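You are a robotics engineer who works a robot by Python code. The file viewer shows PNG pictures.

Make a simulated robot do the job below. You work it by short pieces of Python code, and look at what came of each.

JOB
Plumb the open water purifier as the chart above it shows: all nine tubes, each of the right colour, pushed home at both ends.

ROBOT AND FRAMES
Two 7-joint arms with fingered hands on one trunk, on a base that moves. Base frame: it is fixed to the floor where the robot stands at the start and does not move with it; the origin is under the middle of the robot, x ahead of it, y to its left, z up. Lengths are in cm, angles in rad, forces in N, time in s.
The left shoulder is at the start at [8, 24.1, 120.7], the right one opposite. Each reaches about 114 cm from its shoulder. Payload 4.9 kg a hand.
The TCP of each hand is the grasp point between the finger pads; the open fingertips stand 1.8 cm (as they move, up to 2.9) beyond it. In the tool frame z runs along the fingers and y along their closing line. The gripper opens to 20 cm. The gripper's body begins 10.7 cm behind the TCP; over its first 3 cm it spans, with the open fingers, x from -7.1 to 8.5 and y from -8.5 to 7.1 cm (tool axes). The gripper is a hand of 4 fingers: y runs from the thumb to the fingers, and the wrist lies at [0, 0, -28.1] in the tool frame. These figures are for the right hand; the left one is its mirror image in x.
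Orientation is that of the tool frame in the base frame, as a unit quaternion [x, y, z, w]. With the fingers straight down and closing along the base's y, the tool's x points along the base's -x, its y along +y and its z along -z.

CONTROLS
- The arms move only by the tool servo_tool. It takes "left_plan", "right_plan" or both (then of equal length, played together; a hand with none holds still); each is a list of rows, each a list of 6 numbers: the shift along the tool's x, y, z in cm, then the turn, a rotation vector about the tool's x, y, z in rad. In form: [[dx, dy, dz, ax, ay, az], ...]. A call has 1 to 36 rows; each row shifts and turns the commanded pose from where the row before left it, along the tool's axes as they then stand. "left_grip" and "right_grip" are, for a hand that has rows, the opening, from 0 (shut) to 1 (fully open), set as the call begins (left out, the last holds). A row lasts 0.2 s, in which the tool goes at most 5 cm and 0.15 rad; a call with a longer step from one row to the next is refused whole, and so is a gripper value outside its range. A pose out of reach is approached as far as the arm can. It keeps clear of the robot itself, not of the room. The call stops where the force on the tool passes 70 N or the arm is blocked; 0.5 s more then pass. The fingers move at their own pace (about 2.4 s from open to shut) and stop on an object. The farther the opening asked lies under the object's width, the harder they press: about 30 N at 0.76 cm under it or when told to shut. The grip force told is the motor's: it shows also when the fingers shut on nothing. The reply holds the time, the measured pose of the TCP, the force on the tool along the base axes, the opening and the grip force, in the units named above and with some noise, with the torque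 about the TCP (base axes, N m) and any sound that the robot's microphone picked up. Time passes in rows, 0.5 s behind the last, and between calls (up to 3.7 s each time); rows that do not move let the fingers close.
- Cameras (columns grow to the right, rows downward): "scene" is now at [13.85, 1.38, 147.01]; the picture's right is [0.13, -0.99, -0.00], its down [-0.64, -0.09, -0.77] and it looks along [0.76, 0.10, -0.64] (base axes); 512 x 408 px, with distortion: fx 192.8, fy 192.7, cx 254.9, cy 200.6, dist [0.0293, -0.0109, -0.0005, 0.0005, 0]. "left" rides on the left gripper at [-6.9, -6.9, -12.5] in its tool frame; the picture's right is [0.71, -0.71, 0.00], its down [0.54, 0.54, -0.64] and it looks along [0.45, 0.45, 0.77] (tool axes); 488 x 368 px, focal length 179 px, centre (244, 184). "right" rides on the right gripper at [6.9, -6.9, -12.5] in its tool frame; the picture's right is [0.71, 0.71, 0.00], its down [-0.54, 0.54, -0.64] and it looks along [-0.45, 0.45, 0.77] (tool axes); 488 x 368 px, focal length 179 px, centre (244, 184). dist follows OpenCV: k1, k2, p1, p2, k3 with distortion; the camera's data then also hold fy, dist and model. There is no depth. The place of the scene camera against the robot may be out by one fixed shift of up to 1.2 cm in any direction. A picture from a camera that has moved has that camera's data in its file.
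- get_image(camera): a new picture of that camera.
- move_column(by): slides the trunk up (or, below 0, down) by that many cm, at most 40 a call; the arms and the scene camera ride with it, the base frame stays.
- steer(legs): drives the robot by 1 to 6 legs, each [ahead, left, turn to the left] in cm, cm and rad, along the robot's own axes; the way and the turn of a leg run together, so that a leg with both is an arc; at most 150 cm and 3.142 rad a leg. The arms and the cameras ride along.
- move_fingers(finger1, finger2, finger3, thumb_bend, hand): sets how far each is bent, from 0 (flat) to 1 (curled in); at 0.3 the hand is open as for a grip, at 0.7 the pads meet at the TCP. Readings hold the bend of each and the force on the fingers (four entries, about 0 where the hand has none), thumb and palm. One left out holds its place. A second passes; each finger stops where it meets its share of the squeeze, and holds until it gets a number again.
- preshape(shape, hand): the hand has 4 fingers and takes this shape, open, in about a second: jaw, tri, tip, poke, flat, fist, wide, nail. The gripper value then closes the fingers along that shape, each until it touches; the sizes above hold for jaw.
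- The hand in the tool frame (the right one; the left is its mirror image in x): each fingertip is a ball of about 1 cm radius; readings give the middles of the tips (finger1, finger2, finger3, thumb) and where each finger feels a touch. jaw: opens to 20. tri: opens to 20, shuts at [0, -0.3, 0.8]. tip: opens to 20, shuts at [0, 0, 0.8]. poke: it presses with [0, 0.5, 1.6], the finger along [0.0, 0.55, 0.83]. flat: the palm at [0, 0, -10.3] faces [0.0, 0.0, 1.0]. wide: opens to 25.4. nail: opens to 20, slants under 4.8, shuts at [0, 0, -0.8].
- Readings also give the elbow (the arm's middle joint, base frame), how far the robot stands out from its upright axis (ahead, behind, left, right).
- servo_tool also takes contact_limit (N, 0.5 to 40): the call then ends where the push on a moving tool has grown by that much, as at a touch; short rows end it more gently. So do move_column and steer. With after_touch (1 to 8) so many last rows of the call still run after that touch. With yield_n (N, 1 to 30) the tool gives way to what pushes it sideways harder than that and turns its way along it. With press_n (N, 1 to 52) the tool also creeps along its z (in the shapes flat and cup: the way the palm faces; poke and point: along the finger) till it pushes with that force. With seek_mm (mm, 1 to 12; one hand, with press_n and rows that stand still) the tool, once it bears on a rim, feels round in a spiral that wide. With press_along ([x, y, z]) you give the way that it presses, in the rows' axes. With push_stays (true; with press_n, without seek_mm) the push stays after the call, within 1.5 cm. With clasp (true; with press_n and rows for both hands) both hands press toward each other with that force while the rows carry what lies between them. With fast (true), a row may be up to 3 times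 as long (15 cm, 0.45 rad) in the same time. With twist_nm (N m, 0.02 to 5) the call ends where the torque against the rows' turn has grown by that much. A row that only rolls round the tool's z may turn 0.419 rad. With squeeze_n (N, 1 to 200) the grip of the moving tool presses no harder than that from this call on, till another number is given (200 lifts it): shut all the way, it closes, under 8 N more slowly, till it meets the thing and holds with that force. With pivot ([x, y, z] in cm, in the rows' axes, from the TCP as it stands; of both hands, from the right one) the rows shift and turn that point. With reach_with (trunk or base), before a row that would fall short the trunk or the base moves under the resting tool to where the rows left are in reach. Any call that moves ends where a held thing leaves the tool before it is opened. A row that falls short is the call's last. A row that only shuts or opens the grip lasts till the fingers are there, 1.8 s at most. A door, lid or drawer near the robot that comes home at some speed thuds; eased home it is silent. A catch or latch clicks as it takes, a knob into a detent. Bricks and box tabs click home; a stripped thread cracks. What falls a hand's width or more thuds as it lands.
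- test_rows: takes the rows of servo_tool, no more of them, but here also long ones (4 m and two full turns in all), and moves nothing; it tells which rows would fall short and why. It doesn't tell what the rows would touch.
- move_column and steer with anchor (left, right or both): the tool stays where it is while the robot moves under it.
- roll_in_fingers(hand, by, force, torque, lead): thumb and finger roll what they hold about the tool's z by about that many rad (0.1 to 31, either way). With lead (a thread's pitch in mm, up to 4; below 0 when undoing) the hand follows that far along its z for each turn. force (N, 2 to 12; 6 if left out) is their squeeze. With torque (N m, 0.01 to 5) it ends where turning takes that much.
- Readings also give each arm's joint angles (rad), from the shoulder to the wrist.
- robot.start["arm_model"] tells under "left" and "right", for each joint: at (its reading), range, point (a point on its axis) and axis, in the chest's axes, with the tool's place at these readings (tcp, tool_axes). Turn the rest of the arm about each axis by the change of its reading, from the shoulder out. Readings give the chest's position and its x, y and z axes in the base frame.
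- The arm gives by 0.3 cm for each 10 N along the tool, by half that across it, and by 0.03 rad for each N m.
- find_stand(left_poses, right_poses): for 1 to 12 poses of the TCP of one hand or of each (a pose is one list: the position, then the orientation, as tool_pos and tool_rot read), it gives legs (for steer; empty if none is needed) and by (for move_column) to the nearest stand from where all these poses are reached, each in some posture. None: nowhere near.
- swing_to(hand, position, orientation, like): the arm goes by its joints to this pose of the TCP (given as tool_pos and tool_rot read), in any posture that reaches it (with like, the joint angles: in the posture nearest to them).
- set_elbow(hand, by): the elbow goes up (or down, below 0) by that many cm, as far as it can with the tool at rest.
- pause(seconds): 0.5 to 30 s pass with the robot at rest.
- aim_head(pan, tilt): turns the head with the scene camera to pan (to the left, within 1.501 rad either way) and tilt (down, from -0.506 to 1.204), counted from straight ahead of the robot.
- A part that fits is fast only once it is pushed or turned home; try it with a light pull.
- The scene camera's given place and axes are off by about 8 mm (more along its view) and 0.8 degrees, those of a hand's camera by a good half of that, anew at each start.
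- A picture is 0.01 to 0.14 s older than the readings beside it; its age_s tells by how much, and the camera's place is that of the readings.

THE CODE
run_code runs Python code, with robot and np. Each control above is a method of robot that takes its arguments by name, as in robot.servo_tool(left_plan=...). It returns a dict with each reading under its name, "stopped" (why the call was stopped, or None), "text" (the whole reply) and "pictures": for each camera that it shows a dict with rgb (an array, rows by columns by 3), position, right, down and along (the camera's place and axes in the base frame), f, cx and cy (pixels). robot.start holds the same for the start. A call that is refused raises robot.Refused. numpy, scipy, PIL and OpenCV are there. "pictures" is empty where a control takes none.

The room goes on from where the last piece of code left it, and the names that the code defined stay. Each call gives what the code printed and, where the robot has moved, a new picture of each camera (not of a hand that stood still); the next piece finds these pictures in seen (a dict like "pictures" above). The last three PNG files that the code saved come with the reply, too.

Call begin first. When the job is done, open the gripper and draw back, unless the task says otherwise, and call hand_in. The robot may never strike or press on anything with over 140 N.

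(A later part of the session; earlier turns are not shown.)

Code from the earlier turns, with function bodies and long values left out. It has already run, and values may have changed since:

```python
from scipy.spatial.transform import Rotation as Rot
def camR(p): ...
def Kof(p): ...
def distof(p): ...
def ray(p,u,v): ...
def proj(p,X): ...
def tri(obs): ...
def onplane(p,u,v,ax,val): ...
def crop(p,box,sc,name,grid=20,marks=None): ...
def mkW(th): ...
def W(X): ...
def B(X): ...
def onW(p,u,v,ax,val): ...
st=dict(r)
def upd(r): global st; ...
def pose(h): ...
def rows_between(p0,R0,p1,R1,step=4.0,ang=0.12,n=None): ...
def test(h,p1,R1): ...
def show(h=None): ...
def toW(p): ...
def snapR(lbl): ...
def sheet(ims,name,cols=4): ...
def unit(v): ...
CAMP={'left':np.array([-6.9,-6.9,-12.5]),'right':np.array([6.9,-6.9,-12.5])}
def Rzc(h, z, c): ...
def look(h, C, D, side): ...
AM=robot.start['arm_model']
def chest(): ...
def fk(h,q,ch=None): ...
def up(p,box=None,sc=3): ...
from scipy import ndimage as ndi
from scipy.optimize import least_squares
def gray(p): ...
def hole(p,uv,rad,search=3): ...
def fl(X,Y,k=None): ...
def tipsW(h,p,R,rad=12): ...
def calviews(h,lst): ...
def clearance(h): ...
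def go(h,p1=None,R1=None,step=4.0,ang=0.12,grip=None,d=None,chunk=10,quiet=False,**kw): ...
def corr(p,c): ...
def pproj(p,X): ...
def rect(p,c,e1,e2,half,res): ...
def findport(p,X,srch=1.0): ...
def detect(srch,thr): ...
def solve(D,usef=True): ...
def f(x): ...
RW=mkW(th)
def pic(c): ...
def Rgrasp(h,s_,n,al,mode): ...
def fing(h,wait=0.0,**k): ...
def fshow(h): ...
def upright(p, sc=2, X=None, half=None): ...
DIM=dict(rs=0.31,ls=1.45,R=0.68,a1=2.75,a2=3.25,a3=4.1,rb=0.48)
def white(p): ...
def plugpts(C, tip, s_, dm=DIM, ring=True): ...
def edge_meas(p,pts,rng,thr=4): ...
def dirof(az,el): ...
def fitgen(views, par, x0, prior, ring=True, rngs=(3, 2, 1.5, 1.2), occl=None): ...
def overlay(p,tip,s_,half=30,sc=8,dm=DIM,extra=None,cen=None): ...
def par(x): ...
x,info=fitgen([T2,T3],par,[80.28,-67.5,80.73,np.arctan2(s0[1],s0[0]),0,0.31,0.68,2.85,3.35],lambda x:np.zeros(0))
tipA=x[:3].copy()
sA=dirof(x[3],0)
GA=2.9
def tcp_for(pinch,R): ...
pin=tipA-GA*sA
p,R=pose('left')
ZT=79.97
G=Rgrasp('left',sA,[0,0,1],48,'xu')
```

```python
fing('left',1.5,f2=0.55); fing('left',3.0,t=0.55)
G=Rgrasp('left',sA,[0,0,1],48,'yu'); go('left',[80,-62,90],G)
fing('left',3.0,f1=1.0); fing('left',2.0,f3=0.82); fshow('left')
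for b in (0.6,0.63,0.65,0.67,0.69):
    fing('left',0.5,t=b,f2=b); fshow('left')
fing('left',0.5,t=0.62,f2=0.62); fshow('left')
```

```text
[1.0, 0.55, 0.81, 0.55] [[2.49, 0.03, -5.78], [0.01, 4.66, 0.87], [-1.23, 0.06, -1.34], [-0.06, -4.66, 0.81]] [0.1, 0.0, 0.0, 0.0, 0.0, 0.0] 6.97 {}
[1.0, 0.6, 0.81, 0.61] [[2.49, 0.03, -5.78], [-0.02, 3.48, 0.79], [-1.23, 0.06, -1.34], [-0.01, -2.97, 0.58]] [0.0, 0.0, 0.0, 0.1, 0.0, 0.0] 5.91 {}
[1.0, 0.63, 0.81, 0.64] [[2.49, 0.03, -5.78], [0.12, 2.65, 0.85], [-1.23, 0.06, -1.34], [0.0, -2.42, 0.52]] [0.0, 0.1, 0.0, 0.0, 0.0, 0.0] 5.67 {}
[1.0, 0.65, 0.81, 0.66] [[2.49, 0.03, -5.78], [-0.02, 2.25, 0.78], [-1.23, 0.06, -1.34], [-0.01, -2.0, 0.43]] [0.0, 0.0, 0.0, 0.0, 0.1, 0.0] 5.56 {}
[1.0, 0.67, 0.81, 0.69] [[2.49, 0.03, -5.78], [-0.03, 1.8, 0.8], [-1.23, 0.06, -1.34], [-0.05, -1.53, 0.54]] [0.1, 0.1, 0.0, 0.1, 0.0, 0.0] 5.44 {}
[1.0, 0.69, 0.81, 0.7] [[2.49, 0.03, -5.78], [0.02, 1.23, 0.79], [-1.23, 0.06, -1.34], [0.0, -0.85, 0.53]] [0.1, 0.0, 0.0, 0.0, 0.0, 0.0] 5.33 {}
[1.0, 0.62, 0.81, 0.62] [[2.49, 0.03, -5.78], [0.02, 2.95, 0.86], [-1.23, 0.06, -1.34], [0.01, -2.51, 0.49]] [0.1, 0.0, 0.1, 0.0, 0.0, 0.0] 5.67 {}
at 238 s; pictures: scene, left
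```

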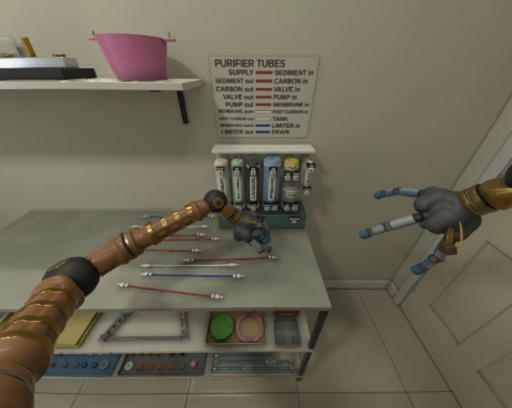

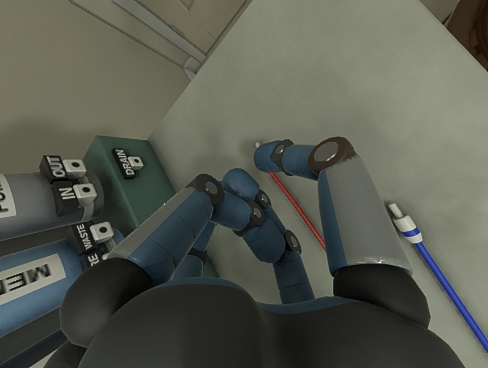

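```python
PC=np.array([0,0.15,0.65]); RF=Rot.from_rotvec([-0.075,0,0]).as_matrix()
def Rg(h,s_,n=(0,0,1),al=48): return Rgrasp(h,s_,n,al,'yu')@RF
def tcp_for(pinch,R): return np.array(pinch)-R@PC
def tipsw(h):
    p,R=pose(h); return np.array([p+R@np.array(t) for t in st[h+'_fingertips']])
G=Rg('left',sA)
go('left',tcp_for([pin[0],pin[1],84],G),G); go('left',tcp_for([pin[0],pin[1],81.8],G),G,step=1); show('left')
r=go('left',tcp_for([pin[0],pin[1],80.6],G),G,step=0.1,contact_limit=2,chunk=36,quiet=True); show('left'); fshow('left'); print(tipsw('left'))
fing('left',1.0,t=0.74,f2=0.74); show('left'); fshow('left'); print(tipsw('left'))
```

```text
left p [ 79.92 -64.25  82.29] x [-0.02  0.74 -0.67] y [1.   0.08 0.06] z [ 0.1  -0.66 -0.74] F [ 0.56 -0.22  0.3 ] w 5.67 ff 0.1 
   q [ 0.62  1.09 -1.5   1.69  1.4  -1.01  1.02] elbow [ 52.58 -12.01 100.22]
t 239.8 base [  9.16 -55.5 ] -0.009 chest z 120.77
STOPPED: stopped in row 8 (left hand): the force on the tool changed by as much as was asked; the commanded pose now lies on the row's line, as far along as the tool got
left p [ 79.95 -64.3   81.67] x [-0.02  0.74 -0.67] y [0.99 0.08 0.06] z [ 0.1  -0.66 -0.74] F [-0.23 -0.88  0.3 ] w 5.18 ff 0.1 
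   q [ 0.62  1.08 -1.5   1.68  1.4  -1.01  1.01] elbow [ 52.57 -12.02  99.99]
t 241.9 base [  9.16 -55.5 ] -0.009 chest z 120.77
[1.0, 0.62, 0.81, 0.69] [[2.49, 0.03, -5.78], [0.02, 2.95, 0.86], [-1.23, 0.06, -1.34], [-0.04, -2.15, -0.06]] [0.0, 0.0, 0.1, 0.0, 0.0, 0.0] 5.18 {}
[[ 79.35 -58.61  84.29]
 [ 82.97 -64.62  81.19]
 [ 79.9  -64.32  83.49]
 [ 77.8  -64.47  81.61]]
left p [ 80.09 -64.21  81.91] x [-0.02  0.74 -0.67] y [0.99 0.08 0.06] z [ 0.1  -0.66 -0.74] F [ 1.77 -0.69  5.1 ] w 4.98 ff 4.0 
   q [ 0.62  1.08 -1.5   1.68  1.39 -1.01  1.01] elbow [ 52.44 -12.01 100.13]
t 244.2 base [  9.17 -55.5 ] -0.009 chest z 120.66
[1.0, 0.64, 0.82, 0.71] [[2.49, 0.03, -5.78], [-0.18, 2.01, 1.19], [-1.31, 0.05, -1.53], [0.0, -0.36, 0.21]] [0.0, 5.3, 0.0, 0.0, 3.0, 0.1] 4.98 {'left_touch': [None, [0.26, 1.49, 1.46], None, [0.12, -0.06, 1.0]]}
[[ 79.48 -58.52  84.52]
 [ 82.22 -64.97  81.27]
 [ 80.01 -64.16  83.92]
 [ 79.76 -64.38  81.73]]
at 244 s; pictures: scene, left
```

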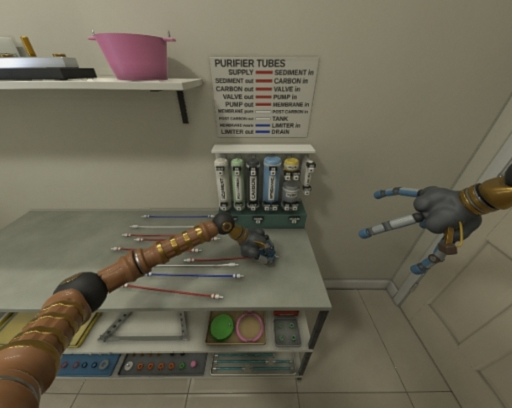

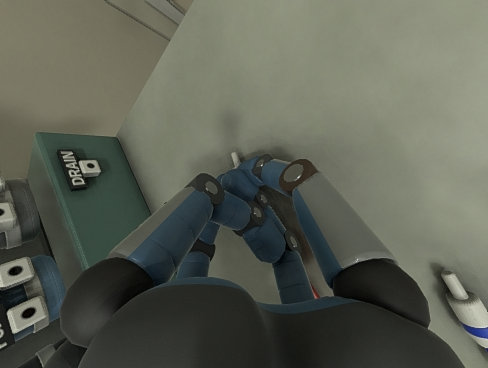

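```python
print(st['text'])
fing('left',0.5,t=0.6,f2=0.6); fshow('left')
go('left',d=[0,0,6]); fshow('left')
for i in range(3):
    upd(robot.pause(seconds=2)); fshow('left')
for b in (0.5,0.55,0.58,0.6,0.62):
    fing('left',1.0,t=b); fshow('left')
```

```text
t: 244.2
left_tool_pos: [97.87, -30.97, 81.91]
left_tool_rot: [0.504, 0.785, -0.166, 0.32]
left_wrist_force: [1.9, 0.0, 5.1]
left_mean force: [-0.54, 0.67, 6.03]
left_moment: [-0.01, -0.08, 0.01]
left_grip_width: 4.98
left_finger_force: 4.0
left_shape: fingers
left_bend: [1.0, 0.64, 0.82, 0.71]
left_finger forces: [0.0, 5.3, 0.0, 0.0, 3.0, 0.1]
left_fingertips: [[2.49, 0.03, -5.78], [-0.18, 2.01, 1.19], [-1.31, 0.05, -1.53], [0.0, -0.36, 0.21]]
left_touch: [-, [0.26, 1.49, 1.46], -, [0.12, -0.06, 1.0]]
left_joint angles: [0.62, 1.079, -1.497, 1.684, 1.393, -1.009, 1.014]
left_elbow: [53.24, 7.73, 100.13]
right_tool_pos: [96.88, -67.31, 110.16]
right_tool_rot: [0.444, 0.853, 0.259, 0.094]
right_wrist_force: [0.2, -0.1, 0.3]
right_mean force: [-0.03, 0.21, -0.12]
right_moment: [0.0, 0.02, -0.02]
right_grip_width: 20.01
right_finger_force: 0.1
right_shape: jaw
right_bend: [0.3, 0.3, 0.3, 0.3]
right_finger forces: [0.1, 0.1, 0.0, 0.0, 0.1, 0.1]
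right_fingertips: [[11.0, -0.03, 0.82], [-0.01, 10.85, 0.73], [-11.03, 0.06, 0.75], [0.01, -11.08, 0.73]]
right_joint angles: [1.703, 1.845, -1.363, 2.269, 1.782, -1.002, 0.377]
right_elbow: [58.4, -108.61, 133.73]
trunk travel left (down, up): [-22.6, 61.4]
robot x, y, heading: [28.59, -48.45, 0.36]
stands out: [77.2, 30.0, 52.3, 76.1]
chest position: [29.16, -48.14, 120.66]
chest axes: [[0.9363, 0.3511, -0.0034], [-0.3511, 0.9364, 0.0015], [0.0037, -0.0002, 1.0]]
head pan, tilt: [0.0, 0.6]
[1.0, 0.6, 0.82, 0.38] [[2.49, 0.03, -5.78], [-0.22, 3.28, 1.11], [-1.27, -0.04, -1.42], [0.03, -4.47, 0.38]] [0.0, 0.3, 0.0, 0.0, 2.5, 0.1] 6.57 {'left_touch': [None, None, None, [0.65, -4.29, 1.54]]}
[1.0, 0.6, 0.82, 0.53] [[2.49, 0.03, -5.78], [0.05, 3.39, 0.93], [-1.12, 0.06, -1.44], [-0.03, -4.8, 0.56]] [0.1, 0.0, 0.0, 0.0, 0.0, 0.1] 6.75 {}
[1.0, 0.6, 0.82, 0.52] [[2.49, 0.03, -5.78], [-0.08, 3.41, 0.82], [-1.12, 0.06, -1.44], [-0.03, -4.8, 0.56]] [0.0, 0.1, 0.0, 0.0, 0.1, 0.2] 6.75 {}
[1.0, 0.6, 0.82, 0.52] [[2.49, 0.03, -5.78], [-0.08, 3.41, 0.82], [-1.12, 0.06, -1.44], [-0.03, -4.8, 0.56]] [0.0, 0.1, 0.0, 0.1, 0.1, 0.1] 6.75 {}
[1.0, 0.6, 0.82, 0.52] [[2.49, 0.03, -5.78], [-0.08, 3.41, 0.82], [-1.12, 0.06, -1.44], [-0.03, -4.8, 0.56]] [0.0, 0.0, 0.0, 0.1, 0.1, 0.0] 6.75 {}
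[1.0, 0.6, 0.82, 0.5] [[2.49, 0.03, -5.78], [-0.08, 3.41, 0.82], [-1.12, 0.06, -1.44], [-0.05, -5.96, 0.79]] [0.1, 0.0, 0.0, 0.0, 0.0, 0.0] 7.72 {}
[1.0, 0.6, 0.82, 0.55] [[2.49, 0.03, -5.78], [-0.08, 3.41, 0.82], [-1.12, 0.06, -1.44], [-0.03, -4.66, 0.8]] [0.0, 0.1, 0.1, 0.1, 0.1, 0.1] 6.99 {}
[1.0, 0.6, 0.82, 0.57] [[2.49, 0.03, -5.78], [-0.08, 3.41, 0.82], [-1.12, 0.06, -1.44], [0.01, -4.15, 0.84]] [0.1, 0.1, 0.0, 0.0, 0.0, 0.1] 6.74 {}
[1.0, 0.6, 0.82, 0.61] [[2.49, 0.03, -5.78], [-0.08, 3.41, 0.82], [-1.12, 0.06, -1.44], [0.01, -3.1, 0.47]] [0.0, 0.1, 0.0, 0.0, 0.0, 0.1] 5.96 {}
[1.0, 0.6, 0.82, 0.63] [[2.49, 0.03, -5.78], [-0.08, 3.41, 0.82], [-1.12, 0.06, -1.44], [-0.01, -2.63, 0.52]] [0.0, 0.1, 0.0, 0.0, 0.0, 0.0] 5.77 {}
at 264 s; pictures: scene, left
```

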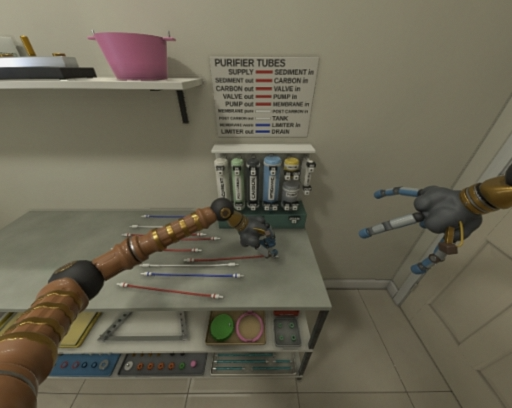

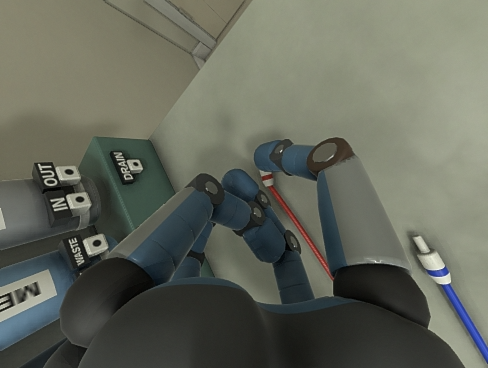

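```python
go('left',d=[0,0,6])
fing('left',1.5,f3=0.6); fing('left',2.0,f1=0.6)
def tuck(h,op=2.8):
    upd(robot.servo_tool(**{h+'_plan':[[0]*6],h+'_grip':op/20})); upd(robot.pause(seconds=0.5)); fshow(h)
    up_,lo=('f1','f3')
    fing(h,3.5,**{up_:1.0,lo:0.55,'f2':0.6}); fing(h,1.5,**{lo:0.82}); fshow(h)
upd(robot.preshape(shape='tip',hand='left')); tuck('left')
PC=np.array([0,-0.6,0.8]); RF=np.eye(3)
G=Rg('left',sA); go('left',tcp_for([pin[0]+0.5,pin[1]+3,85],G),G); upd(robot.pause(seconds=0.5)); T1=pic('left'); fshow('left')
def fit_table(views,tip,s_,ring=True,z=None,**k):
    z=ZT+0.68 if z is None else z
    par=lambda x:(x[:3],dirof(x[3],x[4]),DIM)
    x,info=fitgen(views,par,list(tip)+[np.arctan2(s_[1],s_[0]),0],lambda x:np.array([(x[2]-2.5*np.sin(x[4])-z)*30,x[4]*20]),ring,**k)
    return x[:3],dirof(x[3],x[4]),info
overlay(T1,tipA,sA,half=40,sc=10).save('a.png')
```

```text
[0.0, 0.64, 0.0, 0.64] [[-14.34, 0.0, -1.14], [0.01, 2.37, 0.78], [14.49, -0.01, -1.16], [0.02, -2.46, 0.74]] [0.0, 0.0, 0.1, 0.0, 0.0, 0.0] 2.79 {}
[1.0, 0.6, 0.81, 0.68] [[2.6, -0.03, -5.79], [0.05, 3.49, 0.74], [-1.22, -0.01, -1.31], [-0.04, -2.48, 0.87]] [0.1, 0.0, 0.0, 0.0, 0.0, 0.0] 5.94 {}
[1.0, 0.6, 0.81, 0.68] [[2.6, -0.03, -5.79], [0.05, 3.49, 0.74], [-1.22, -0.01, -1.31], [-0.04, -2.48, 0.87]] [0.0, 0.1, 0.1, 0.1, 0.1, 0.0] 5.94 {}
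at 284 s; pictures: scene, left, a.png
```

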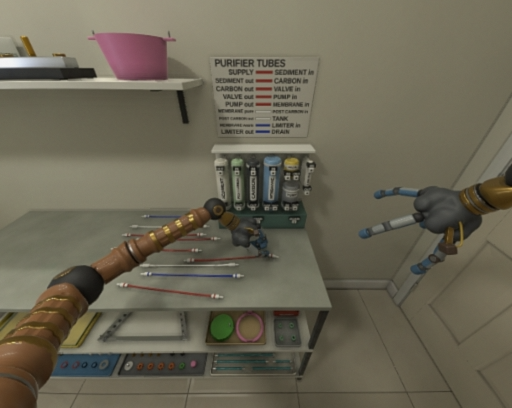

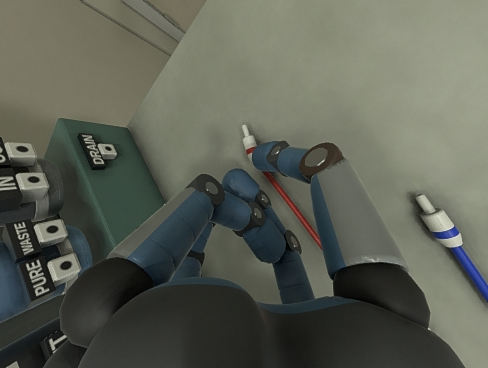

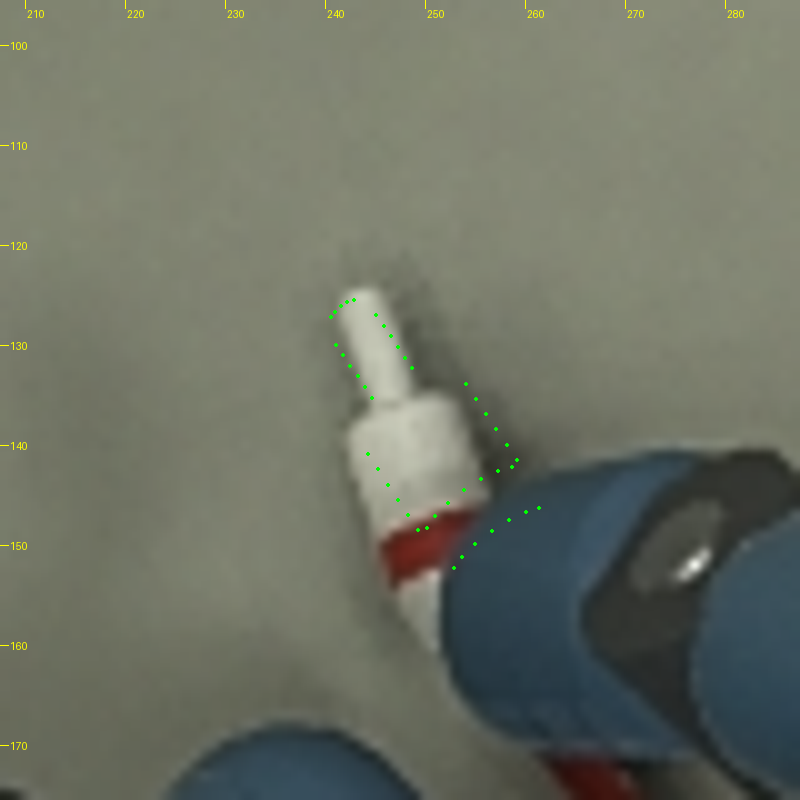

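```python
def init_table(p,uvt,uvb,z=None):
    z=ZT+0.68 if z is None else z
    a=onplane(p,*uvt,2,z); b=onplane(p,*uvb,2,z); return a,unit(a-b)
t0,s0=init_table(T1,(243.3,124.6),(250.5,150))
tipA,sA,info=fit_table([T1],t0,s0); print(tipA,sA,info)
overlay(T1,tipA,sA,half=30,sc=8).save('a.png')
sA=unit([sA[0],sA[1],0]); pin=tipA-GA*sA; G=Rg('left',sA)
PC=np.array([0,-0.35,0.8])
go('left',tcp_for([pin[0],pin[1],84],G),G); go('left',tcp_for([pin[0],pin[1],81.8],G),G,step=1); show('left')
r=go('left',tcp_for([pin[0],pin[1],80.6],G),G,step=0.1,contact_limit=2,chunk=36,quiet=True); show('left'); fshow('left'); print(tipsw('left'))
```

```text
[ 80.07 -67.51  80.65] [-0.24 -0.97 -0.  ] (40, 43, 0.08)
left p [ 81.33 -64.23  82.24] x [ 0.18  0.72 -0.67] y [ 0.97 -0.24 -0.  ] z [-0.16 -0.65 -0.74] F [-0.39 -0.17  0.  ] w 5.94 ff 0.1 
   q [ 0.47  1.12 -1.39  1.39  1.71 -1.24  0.54] elbow [ 55.57 -17.08 101.94]
t 285.9 base [  9.16 -55.5 ] -0.009 chest z 120.77
STOPPED: stopped in row 7 (left hand): the force on the tool changed by as much as was asked; the commanded pose now lies on the row's line, as far along as the tool got
left p [ 81.2  -64.18  81.69] x [ 0.18  0.72 -0.67] y [ 0.97 -0.24 -0.  ] z [-0.16 -0.65 -0.74] F [ 0.43 -0.27  0.9 ] w 5.91 ff 0.2 
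   q [ 0.47  1.11 -1.39  1.39  1.7  -1.24  0.53] elbow [ 55.55 -17.05 101.79]
t 287.9 base [  9.16 -55.5 ] -0.009 chest z 120.77
[1.0, 0.6, 0.81, 0.68] [[2.6, -0.03, -5.79], [0.06, 3.34, 0.81], [-1.22, -0.01, -1.31], [0.02, -2.35, 0.77]] [0.0, 1.1, 0.0, 0.1, 0.0, 0.0] 5.91 {'left_touch': [None, [0.66, 3.13, 1.96], None, None]}
[[ 82.59 -58.54  84.25]
 [ 84.32 -65.47  81.04]
 [ 81.18 -64.21  83.48]
 [ 78.8  -64.09  81.11]]
at 288 s; pictures: scene, left, a.png
```

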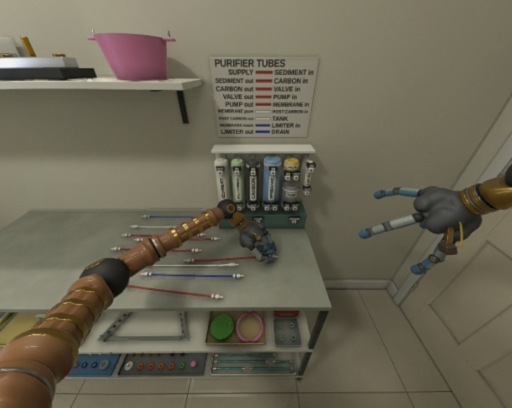

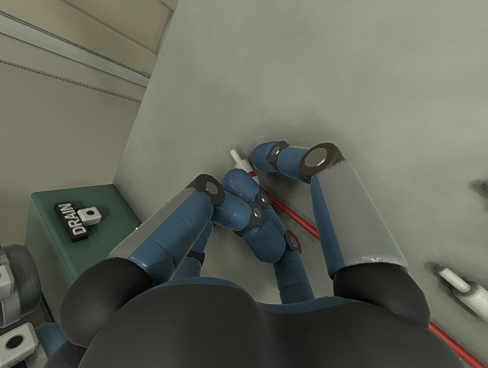

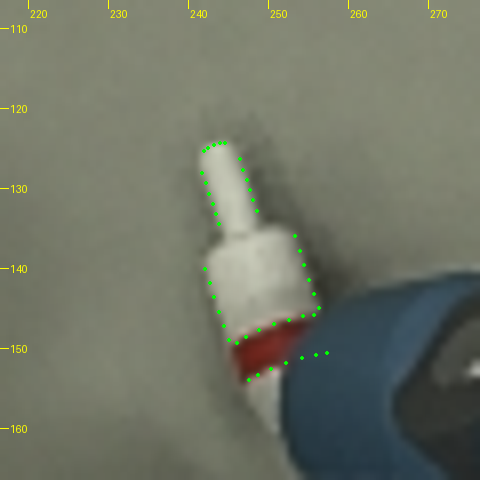

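```python
def rel(h,d,n=1,**kw):
    p,R=pose(h); row=[float(x) for x in R.T@np.array(d,float)/n]+[0,0,0]
    return upd(robot.servo_tool(**{h+'_plan':[row]*n},**kw))
rel('left',G[:,1]*0.3+[0,0,0.08]); fshow('left'); print(tipsw('left'))
fing('left',1.0,f2=0.76); show('left'); fshow('left'); print(tipsw('left'))
```

```text
[1.0, 0.59, 0.81, 0.68] [[2.6, -0.03, -5.79], [-0.05, 3.67, 0.9], [-1.22, -0.01, -1.31], [0.02, -2.35, 0.77]] [0.0, 0.1, 0.0, 0.0, 0.0, 0.1] 5.91 {}
[[ 82.9  -58.66  84.47]
 [ 84.91 -65.8   81.25]
 [ 81.49 -64.32  83.68]
 [ 79.11 -64.2   81.31]]
left p [ 81.52 -64.28  81.9 ] x [ 0.18  0.72 -0.67] y [ 0.97 -0.24 -0.  ] z [-0.16 -0.65 -0.74] F [0.03 0.63 0.5 ] w 5.89 ff 0.2 
   q [ 0.47  1.11 -1.38  1.37  1.7  -1.24  0.53] elbow [ 55.93 -16.98 102.01]
t 290.9 base [  9.16 -55.5 ] -0.009 chest z 120.77
[1.0, 0.74, 0.82, 0.68] [[2.53, 0.02, -5.85], [-0.07, 0.18, 0.08], [-1.29, -0.09, -1.53], [0.03, -2.44, 0.83]] [0.0, 0.0, 0.0, 0.1, 0.2, 0.0] 5.89 {}
[[ 82.95 -58.67  84.57]
 [ 81.67 -64.43  81.89]
 [ 81.45 -64.2   83.9 ]
 [ 79.03 -64.2   81.27]]
at 291 s; pictures: scene, left
```

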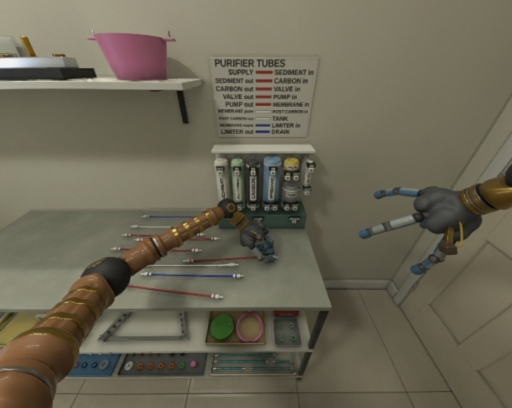

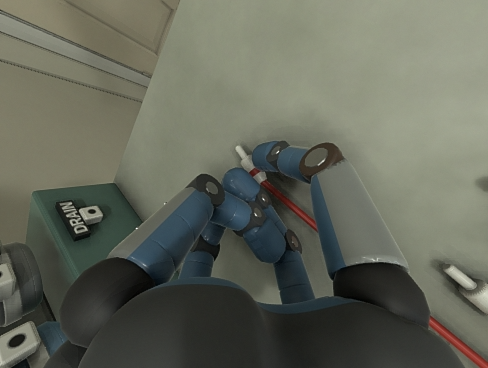

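```python
fing('left',0.5,f2=0.6); go('left',d=[0,0,10])
def tt(seq):
    for b in seq:
        fing('left',0.8,t=b,f2=b); print(b,st['left_bend'],st['left_fingertips'][1],st['left_fingertips'][3])
fing('left',0.5,f3=0.79); print('f3 .79'); tt([0.5,0.6,0.64,0.67,0.55])
fing('left',1.5,f3=0.5); print('f3 .5'); tt([0.5,0.6,0.64,0.67,0.55])
fing('left',2.5,f1=0.5); print('both .5'); tt([0.5,0.6,0.64,0.67,0.55])
```

```text
f3 .79
0.5 [1.0, 0.5, 0.79, 0.5] [-0.03, 5.89, 0.83] [-0.06, -5.91, 0.8]
0.6 [1.0, 0.6, 0.79, 0.6] [-0.04, 3.46, 0.75] [-0.06, -3.59, 0.82]
0.64 [1.0, 0.64, 0.79, 0.65] [-0.06, 2.53, 0.77] [0.02, -1.95, 0.45]
0.67 [1.0, 0.67, 0.79, 0.69] [0.05, 1.73, 0.83] [0.03, -1.32, 0.45]
0.55 [1.0, 0.55, 0.79, 0.55] [0.04, 4.73, 0.78] [-0.04, -4.69, 0.75]
f3 .5
0.5 [1.0, 0.5, 0.5, 0.5] [0.0, 5.84, 0.88] [-0.03, -5.98, 0.84]
0.6 [1.0, 0.6, 0.5, 0.6] [0.01, 3.47, 0.8] [0.0, -3.47, 0.8]
0.64 [1.0, 0.64, 0.5, 0.64] [-0.01, 2.5, 0.78] [-0.05, -2.49, 0.79]
0.67 [1.0, 0.67, 0.5, 0.67] [0.06, 1.69, 0.75] [-0.06, -1.75, 0.9]
0.55 [1.0, 0.55, 0.5, 0.55] [-0.02, 4.65, 0.8] [-0.04, -4.7, 0.82]
both .5
0.5 [0.5, 0.5, 0.5, 0.5] [0.03, 6.02, 0.75] [0.0, -5.86, 0.74]
0.6 [0.5, 0.6, 0.5, 0.6] [0.01, 3.53, 0.87] [-0.03, -3.48, 0.8]
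0.64 [0.5, 0.64, 0.5, 0.64] [0.0, 2.48, 0.96] [0.01, -2.49, 0.83]
0.67 [0.5, 0.67, 0.5, 0.67] [-0.01, 1.74, 0.76] [-0.02, -1.7, 0.79]
0.55 [0.5, 0.55, 0.5, 0.55] [-0.03, 4.74, 0.89] [0.0, -4.74, 0.84]
at 329 s; pictures: scene, left
```

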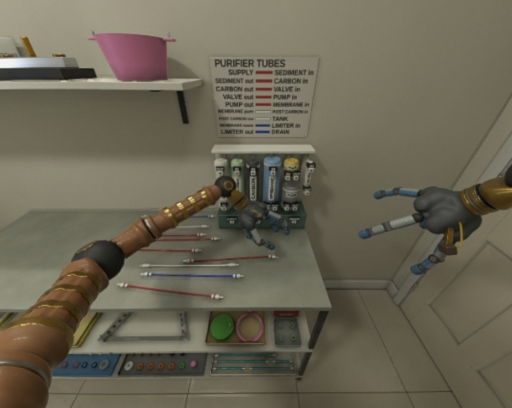

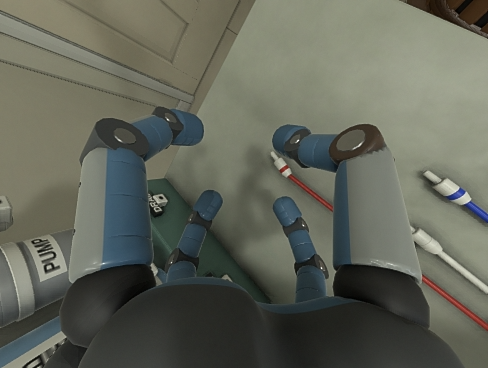

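```python
def ik(h,p,R,q0,ez=None,ch=None):
    rg=np.array(AM[h]['range']); ch=ch or chest()
    def f(q):
        a,b,P=fk(h,q,ch); r=[(a-p)/10,Rot.from_matrix(b.T@R).as_rotvec()*3,(q-q0)*0.003]
        if ez is not None: r.append([(P[3][2]-ez)/300])
        return np.concatenate(r)
    o=least_squares(f,np.clip(q0,rg[:,0]+1e-3,rg[:,1]-1e-3),bounds=(rg[:,0],rg[:,1]),max_nfev=80)
    return o.x,np.linalg.norm(o.fun[:6]),fk(h,o.x,ch)[2][3]
def qB(R): return Rot.from_matrix(RW@R).as_quat().tolist()
PC=np.array([0,0,0.8])
def Rg(h,s_,n=(0,0,1),al=45): return Rgrasp(h,s_,n,al,'xu')
G=Rg('left',[0.3,-1,0]); 
go('left',[68,-50,112]); show('left')
q=np.array(st['left_joint angles']); q0=q+[0,0,0,0,-np.pi,-2*q[5],0]; q0[6]=-0.3
qq,e,el=ik('left',np.array([68,-50,112.]),G,q0); print(qq,e,el)
r=upd(robot.swing_to(hand='left',position=B([68,-50,112]).tolist(),orientation=qB(G),like=qq.tolist())); show('left')
fing('left',2.0,f2=1.0,f1=0.58,f3=0.58); fing('left',2.0,t=0.82); fshow('left')
fing('left',0.5,t=0.85); fshow('left')
```

```text
left p [ 68.1  -49.73 111.93] x [ 0.18  0.72 -0.67] y [ 0.97 -0.24  0.01] z [-0.16 -0.65 -0.75] F [-0.41  0.05  0.6 ] w 6.12 ff 0.1 
   q [ 0.83  1.37 -1.12  1.93  2.   -1.49  0.92] elbow [ 50.61  -1.59 113.72]
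t 330.5 base [  9.16 -55.5 ] -0.011 chest z 120.83
[ 0.94  1.31 -1.11  2.21 -1.48  1.31 -0.04] 3.2113115926073825e-06 [ 46.51   1.32 111.15]
left p [ 68.06 -49.99 111.97] x [-0.96 -0.29 -0.  ] y [-0.2   0.68 -0.71] z [ 0.2  -0.68 -0.71] F [-0.83 -0.21  1.2 ] w 6.09 ff 0.0 
   q [ 1.03  1.53 -1.26  2.22 -1.36  1.05 -0.07] elbow [ 44.34   5.02 120.25]
t 337.4 base [  9.16 -55.5 ] -0.009 chest z 120.73
[0.57, 1.0, 0.57, 0.81] [[-4.33, 0.02, 0.77], [-0.04, -2.5, -5.71], [4.22, 0.02, 0.79], [0.01, 1.14, -0.91]] [0.1, 0.1, 0.1, 0.0, 0.0, 0.1] 3.27 {}
[0.57, 1.0, 0.57, 0.84] [[-4.33, 0.02, 0.77], [0.02, -2.23, -5.82], [4.22, 0.02, 0.79], [-0.02, 1.61, -1.51]] [0.1, 0.0, 0.1, 0.0, 0.0, 0.0] 3.58 {}
at 345 s; pictures: scene, left
```

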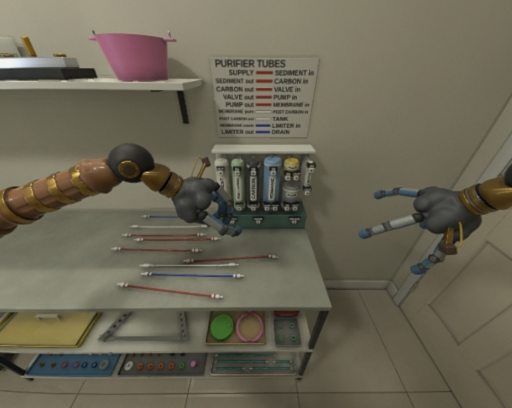

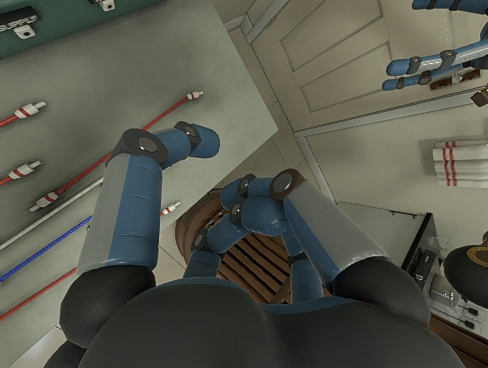

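```python
for b in (0.88,0.92,0.96):
    fing('left',0.8,t=b); fshow('left')
for b in (0.62,0.65,0.67,0.62):
    fing('left',0.8,f1=b,f3=b); fshow('left')
```

```text
[0.57, 1.0, 0.57, 0.85] [[-4.33, 0.02, 0.77], [0.02, -2.34, -5.94], [4.22, 0.02, 0.79], [-0.07, 1.89, -1.89]] [0.0, 0.0, 0.1, 0.0, 0.1, 0.0] 3.91 {}
[0.57, 1.0, 0.57, 0.84] [[-4.33, 0.02, 0.77], [-0.02, -2.43, -5.94], [4.22, 0.02, 0.79], [0.03, 1.95, -2.05]] [0.0, 0.1, 0.1, 0.0, 0.0, 0.1] 4.01 {}
[0.57, 1.0, 0.57, 0.85] [[-4.33, 0.02, 0.77], [0.05, -2.43, -6.07], [4.22, 0.02, 0.79], [-0.03, 2.04, -2.37]] [0.0, 0.0, 0.0, 0.1, 0.0, 0.0] 4.25 {}
[0.62, 1.0, 0.62, 0.85] [[-2.91, -0.04, 0.83], [-0.02, -2.28, -6.11], [3.02, -0.01, 0.78], [-0.02, 1.98, -2.56]] [0.1, 0.1, 0.1, 0.0, 0.0, 0.1] 3.43 {}
[0.65, 1.0, 0.65, 0.85] [[-2.3, 0.02, 0.7], [-0.02, -2.28, -6.11], [2.25, 0.02, 0.77], [-0.02, 1.98, -2.56]] [0.1, 0.0, 0.0, 0.0, 0.0, 0.0] 3.05 {}
[0.67, 1.0, 0.67, 0.85] [[-1.82, -0.02, 0.81], [-0.02, -2.28, -6.11], [1.73, -0.04, 0.78], [-0.02, 2.05, -2.52]] [0.0, 0.1, 0.0, 0.0, 0.0, 0.1] 2.8 {}
[0.62, 1.0, 0.62, 0.85] [[-2.96, 0.03, 0.77], [-0.01, -2.33, -6.16], [3.01, -0.04, 0.79], [-0.07, 2.08, -2.35]] [0.0, 0.0, 0.1, 0.0, 0.0, 0.0] 3.31 {}
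at 359 s; pictures: scene
```

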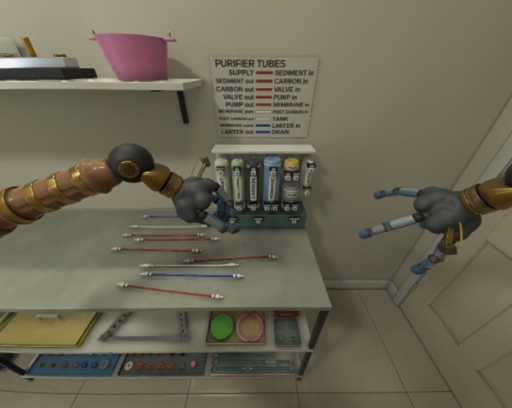

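```python
def Rg(h,s_,n=(0,0,1),al=48): return Rgrasp(h,s_,n,al,'xu')
def hover(h,tip,s_,back=2.5,hgt=4.5):
    s_=unit([s_[0],s_[1],0]); G=Rg(h,s_); pin=np.array(tip)-(GA+back)*s_; pin[2]=ZT+1.1+hgt
    p,_=pose(h); t=tcp_for(pin,G)
    if np.linalg.norm(p[:2]-t[:2])>6: go(h,[t[0],t[1],max(t[2]+5,min(p[2],t[2]+12))],G)
    go(h,t,G); upd(robot.pause(seconds=0.5)); return pic(h)
T1=hover('left',tipA,sA); show('left')
overlay(T1,tipA,sA,half=40,sc=10).save('a.png')
```

```text
left p [ 81.55 -61.92  86.32] x [-0.97  0.24 -0.01] y [ 0.18  0.72 -0.67] z [-0.16 -0.65 -0.74] F [-0.35 -0.08  0.  ] w 3.38 ff 0.0 
   q [ 0.53  1.25 -1.48  1.44 -1.3   1.18 -1.03] elbow [ 56.23 -13.81 107.04]
t 362.6 base [  9.16 -55.5 ] -0.009 chest z 120.85
at 363 s; pictures: scene, left, a.png
```

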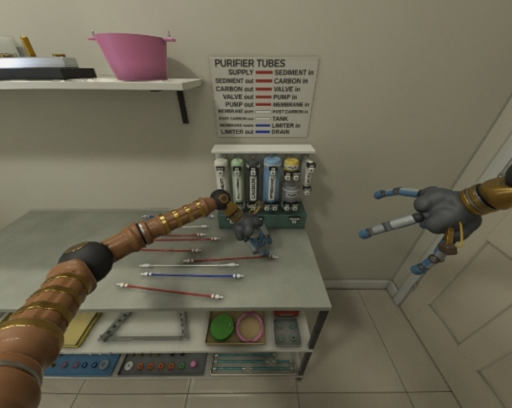

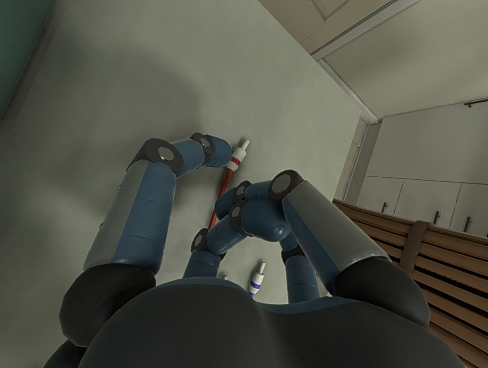

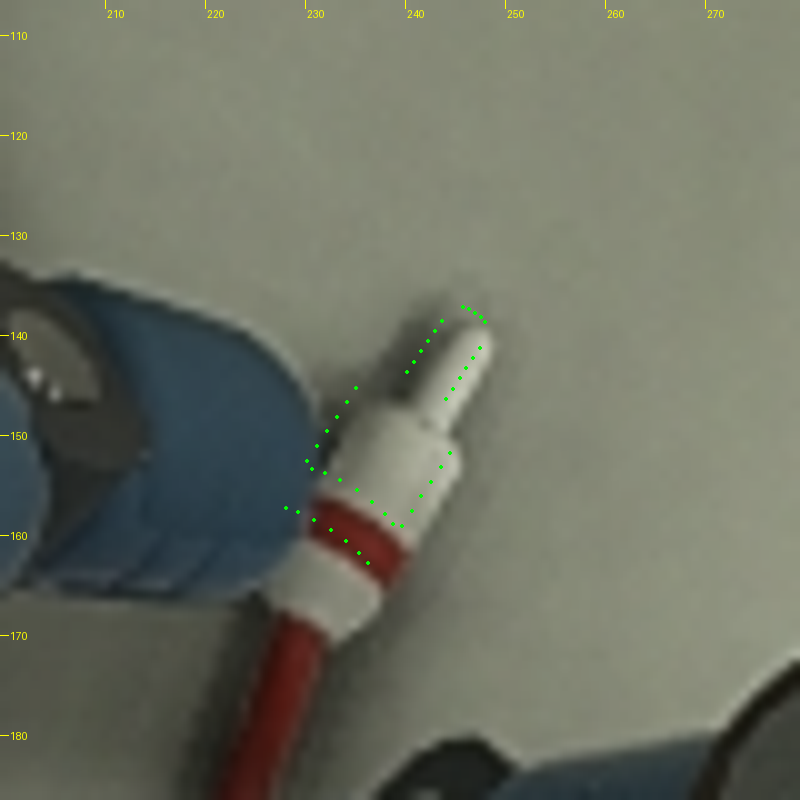

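```python
def escore(p,tip,s_,ring=True,offs=None):
    pts=plugpts(p['position'],tip,s_,DIM,ring); g=white(p)
    P=np.array([x[0] for x in pts]); N=np.array([x[2] for x in pts]); tags=np.array([x[3] for x in pts])
    offs=np.zeros((1,3)) if offs is None else offs
    uv=pproj(p,P[None]+offs[:,None]); n=pproj(p,P+0.01*N)-pproj(p,P); n/=np.linalg.norm(n,axis=1)[:,None]
    a=uv-n*1.0;b=uv+n*1.0
    G=ndi.map_coordinates(g,[a[...,1],a[...,0]],order=1,mode='nearest')-ndi.map_coordinates(g,[b[...,1],b[...,0]],order=1,mode='nearest')
    return (np.clip(G,-15,35)*np.where(tags==2,1.5,1)).mean(1)
def find_table(p,tip,s_,ring=True,R_=1.5,da=0.45,z=None):
    z=ZT+0.68 if z is None else z
    a=np.arange(-R_,R_+.01,0.1); O=np.array([[i,j,0] for i in a for j in a]); az0=np.arctan2(s_[1],s_[0]); mid=np.array(tip)-2*unit(s_); mid[2]=z; best=(-1e9,)
    for az in az0+np.arange(-da,da+.01,0.09):
        s2=dirof(az,0); sc=escore(p,mid+2*s2,s2,ring,O); j=sc.argmax()
        if sc[j]>best[0]: best=(sc[j],mid+2*s2+O[j],s2)
    t,s2,info=fit_table([p],best[1],best[2],ring,z,rngs=(1.5,1.2,1.2))
    return t,s2,(round(best[0],1),)+info
tipA,sA,info=find_table(T1,tipA,sA); print(tipA,sA,info); overlay(T1,tipA,sA).save('a.png')
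def lower(h,tip,s_):
    s_=unit([s_[0],s_[1],0]); pin=tip-GA*s_; G=Rg(h,s_)
    go(h,tcp_for([pin[0],pin[1],ZT+3.5],G),G); go(h,tcp_for([pin[0],pin[1],ZT+1.7],G),G,step=1)
    r=go(h,tcp_for([pin[0],pin[1],ZT+0.7],G),G,step=0.07,contact_limit=1.5,chunk=36,quiet=True); fshow(h); print(tipsw(h)[[0,2]],pin,W(st[h+'_wrist_force']))
lower('left',tipA,sA)
fing('left',1.0,f1=0.72,f3=0.72); show('left'); fshow('left'); print(tipsw('left'))
```

```text
[ 79.88 -67.31  80.66] [-0.22 -0.97  0.  ] (np.float64(33.7), 43, 43, 0.13)
STOPPED: stopped in row 10 (left hand): the force on the tool changed by as much as was asked; the commanded pose now lies on the row's line, as far along as the tool got
[0.62, 1.0, 0.62, 0.86] [[-3.01, 0.04, 0.89], [0.01, -2.43, -6.3], [3.01, -0.04, 0.79], [0.02, 2.1, -2.46]] [0.4, 0.0, 1.9, 0.0, 0.1, 0.1] 3.35 {'left_touch': [[-2.8, 0.68, 1.95], None, [2.87, 0.66, 1.84], None]}
[[ 83.37 -65.27  81.16]
 [ 77.51 -63.93  81.27]] [ 80.54 -64.48  80.66] [-0.17 -1.    2.8 ]
left p [ 80.54 -64.01  81.83] x [-0.98  0.22 -0.  ] y [ 0.17  0.72 -0.67] z [-0.15 -0.65 -0.74] F [ 0.08 -0.35  3.8 ] w 2.39 ff 1.7 
   q [ 0.51  1.2  -1.52  1.43 -1.34  1.12 -1.02] elbow [ 56.38 -14.79 104.6 ]
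t 368.9 base [  9.16 -55.5 ] -0.009 chest z 120.79
[0.7, 1.0, 0.66, 0.86] [[-0.98, 0.12, 0.69], [0.01, -2.39, -6.3], [1.91, -0.09, 0.92], [-0.06, 2.09, -2.51]] [1.8, 0.0, 1.5, 0.0, 0.0, 0.1] 2.39 {'left_touch': [[-0.79, 0.58, 1.69], None, [1.4, 0.39, 1.6], None]}
[[ 81.41 -64.59  81.24]
 [ 81.04 -61.62  88.11]
 [ 78.52 -64.25  81.2 ]
 [ 81.31 -60.87  82.3 ]]
at 369 s; pictures: scene, left, a.png
```

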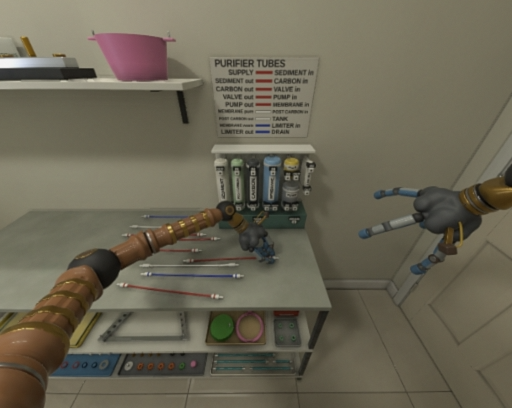

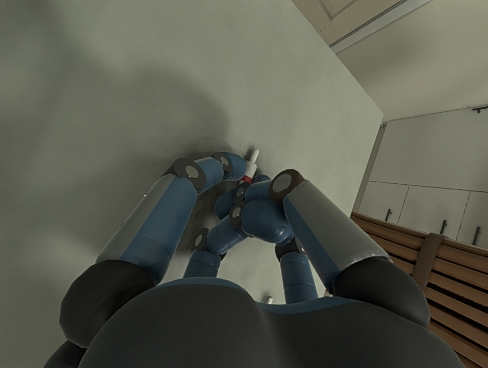

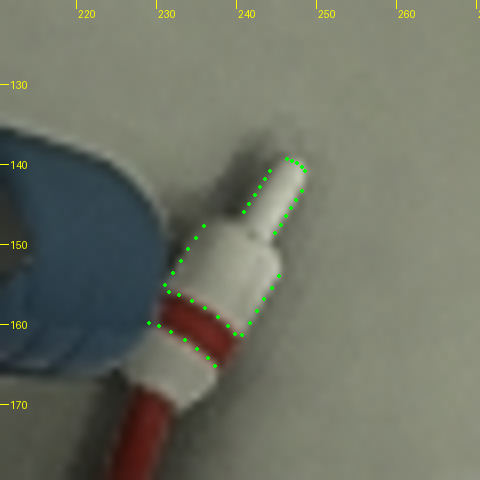

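```python
upd(robot.preshape(shape='jaw',hand='right')); upd(robot.servo_tool(right_plan=[[0]*6],right_grip=0.1))
def camlow(h,C,zdir):
    R=Rzc(h,zdir,[0,0,-1]); return np.array(C,float)-R@CAMP[h],R
p1,R1=camlow('right',[75.5,-86,84.5],[0.22,1,-0.36]); print(p1, test('right',p1,R1))
go('right',p1+[-3,-10,10],R1); show('right')
go('right',p1,R1,step=2); show('right'); upd(robot.pause(seconds=0.5))
a=pic('right'); X=tipsw('left')[[0,2]].mean(0)
upright(a,10,X,45).save('a.png'); fshow('left')
```

```text
[ 78.73 -71.32  89.56] every row is in reach
right fingertips at the last pose, as now bent (base frame): [[98.0, -38.0, 88.4], [97.9, -37.3, 90.5], [100.0, -37.0, 90.4], [100.4, -37.6, 88.1]]
STOPPED: stopped in row 5 (left hand): the held thing left the tool; the commanded pose is now the measured one
go: off by [ -7.77 -12.96   8.42] 1.44
right p [ 67.96 -94.28 107.98] x [-0.54  0.84 -0.02] y [0.61 0.41 0.68] z [ 0.58  0.35 -0.73] F [ 0.31  0.52 -0.5 ] w 2.05 ff 0.0 
   q [ 1.7   1.65 -1.4   2.3   1.69 -0.89  0.04] elbow [  14.79 -124.21  125.35]
t 374.9 base [  9.16 -55.5 ] -0.009 chest z 121.01
STOPPED: stopped in row 4 (left hand): the held thing left the tool; the commanded pose is now the measured one
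go: off by [ -9.08 -19.4   15.54] 1.206
right p [ 69.65 -90.72 105.1 ] x [-0.69  0.72 -0.1 ] y [0.42 0.51 0.75] z [ 0.59  0.47 -0.66] F [ 0.52 -0.31  0.3 ] w 2.05 ff 0.1 
   q [ 1.66  1.51 -1.48  2.29  1.63 -0.82 -0.2 ] elbow [  16.86 -124.49  119.23]
t 376.2 base [  9.16 -55.5 ] -0.009 chest z 121.34
[0.73, 1.0, 0.68, 0.86] [[-0.19, -0.32, 0.29], [0.02, -2.29, -6.29], [1.4, 0.25, 0.91], [0.07, 2.13, -2.52]] [8.9, 0.1, 0.0, 0.0, 0.0, 0.1] 2.26 {'left_touch': [[-0.37, 0.16, 1.2], None, None, None]}
at 377 s; pictures: scene, right, left, a.png
```

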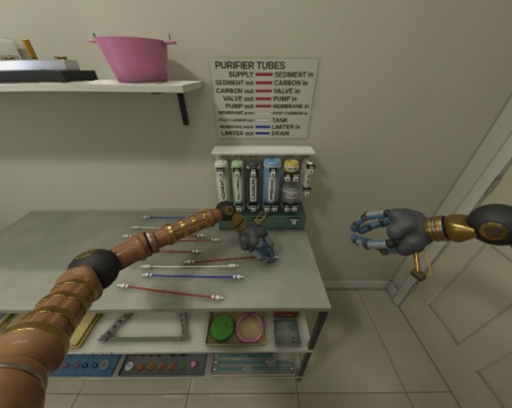

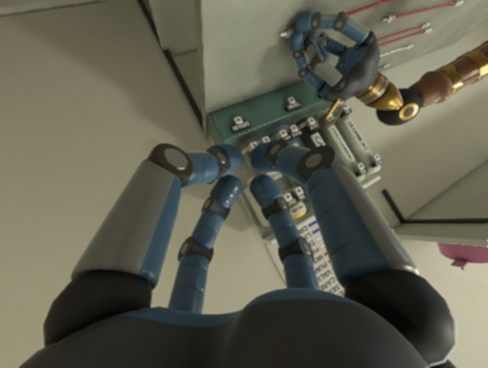

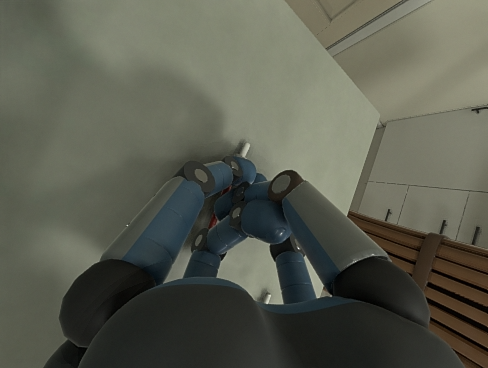

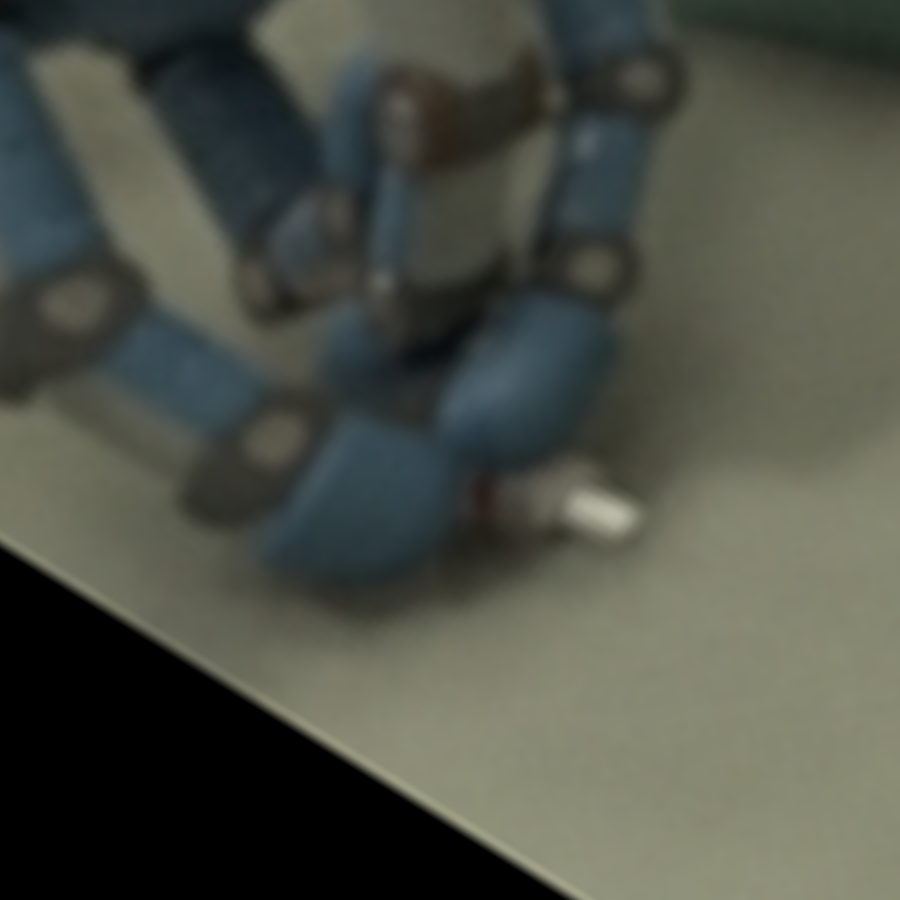

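```python
fing('left',0.5,f1=0.6,f3=0.6); go('left',d=[0,0,5]); go('left',[66,-50,100])
show()
# right hand: straight down, y along u ; left camera looks at it from the left
Rr=np.array([[0,1,0],[1,0,0],[0,0,-1.]]).T
print(test('right',[72,-72,104],Rr))
go('right',[72,-76,104],Rr); show('right')
```

```text
left p [ 65.96 -50.11 100.19] x [-0.98  0.22 -0.  ] y [ 0.17  0.72 -0.67] z [-0.15 -0.65 -0.74] F [ 0.09 -0.04  0.1 ] w 3.83 ff 0.2 
   q [ 0.95  1.35 -1.41  2.05 -1.22  1.25 -0.75] elbow [ 46.44   1.8  111.91]
right p [ 69.81 -90.76 105.11] x [-0.69  0.72 -0.1 ] y [0.42 0.51 0.75] z [ 0.59  0.47 -0.66] F [-0.35  1.31 -0.2 ] w 2.05 ff 0.0 
   q [ 1.65  1.52 -1.47  2.29  1.65 -0.83 -0.2 ] elbow [  17.28 -124.09  118.71]
t 382.6 base [  9.16 -55.5 ] -0.009 chest z 120.92
every row is in reach
right fingertips at the last pose, as now bent (base frame): [[92.5, -39.3, 103.2], [95.0, -40.4, 103.2], [93.9, -42.9, 103.2], [91.3, -41.8, 103.2]]
right p [ 71.97 -75.74 104.06] x [ 0.    1.   -0.01] y [ 1. -0. -0.] z [-0.   -0.01 -1.  ] F [ 0.1  -0.57 -0.5 ] w 2.05 ff 0.1 
   q [ 0.87  1.88 -1.54  1.94  1.87 -1.49  1.06] elbow [  47.35 -109.48  134.45]
t 385.1 base [  9.18 -55.49] -0.011 chest z 120.51
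at 385 s; pictures: scene, right, left
```

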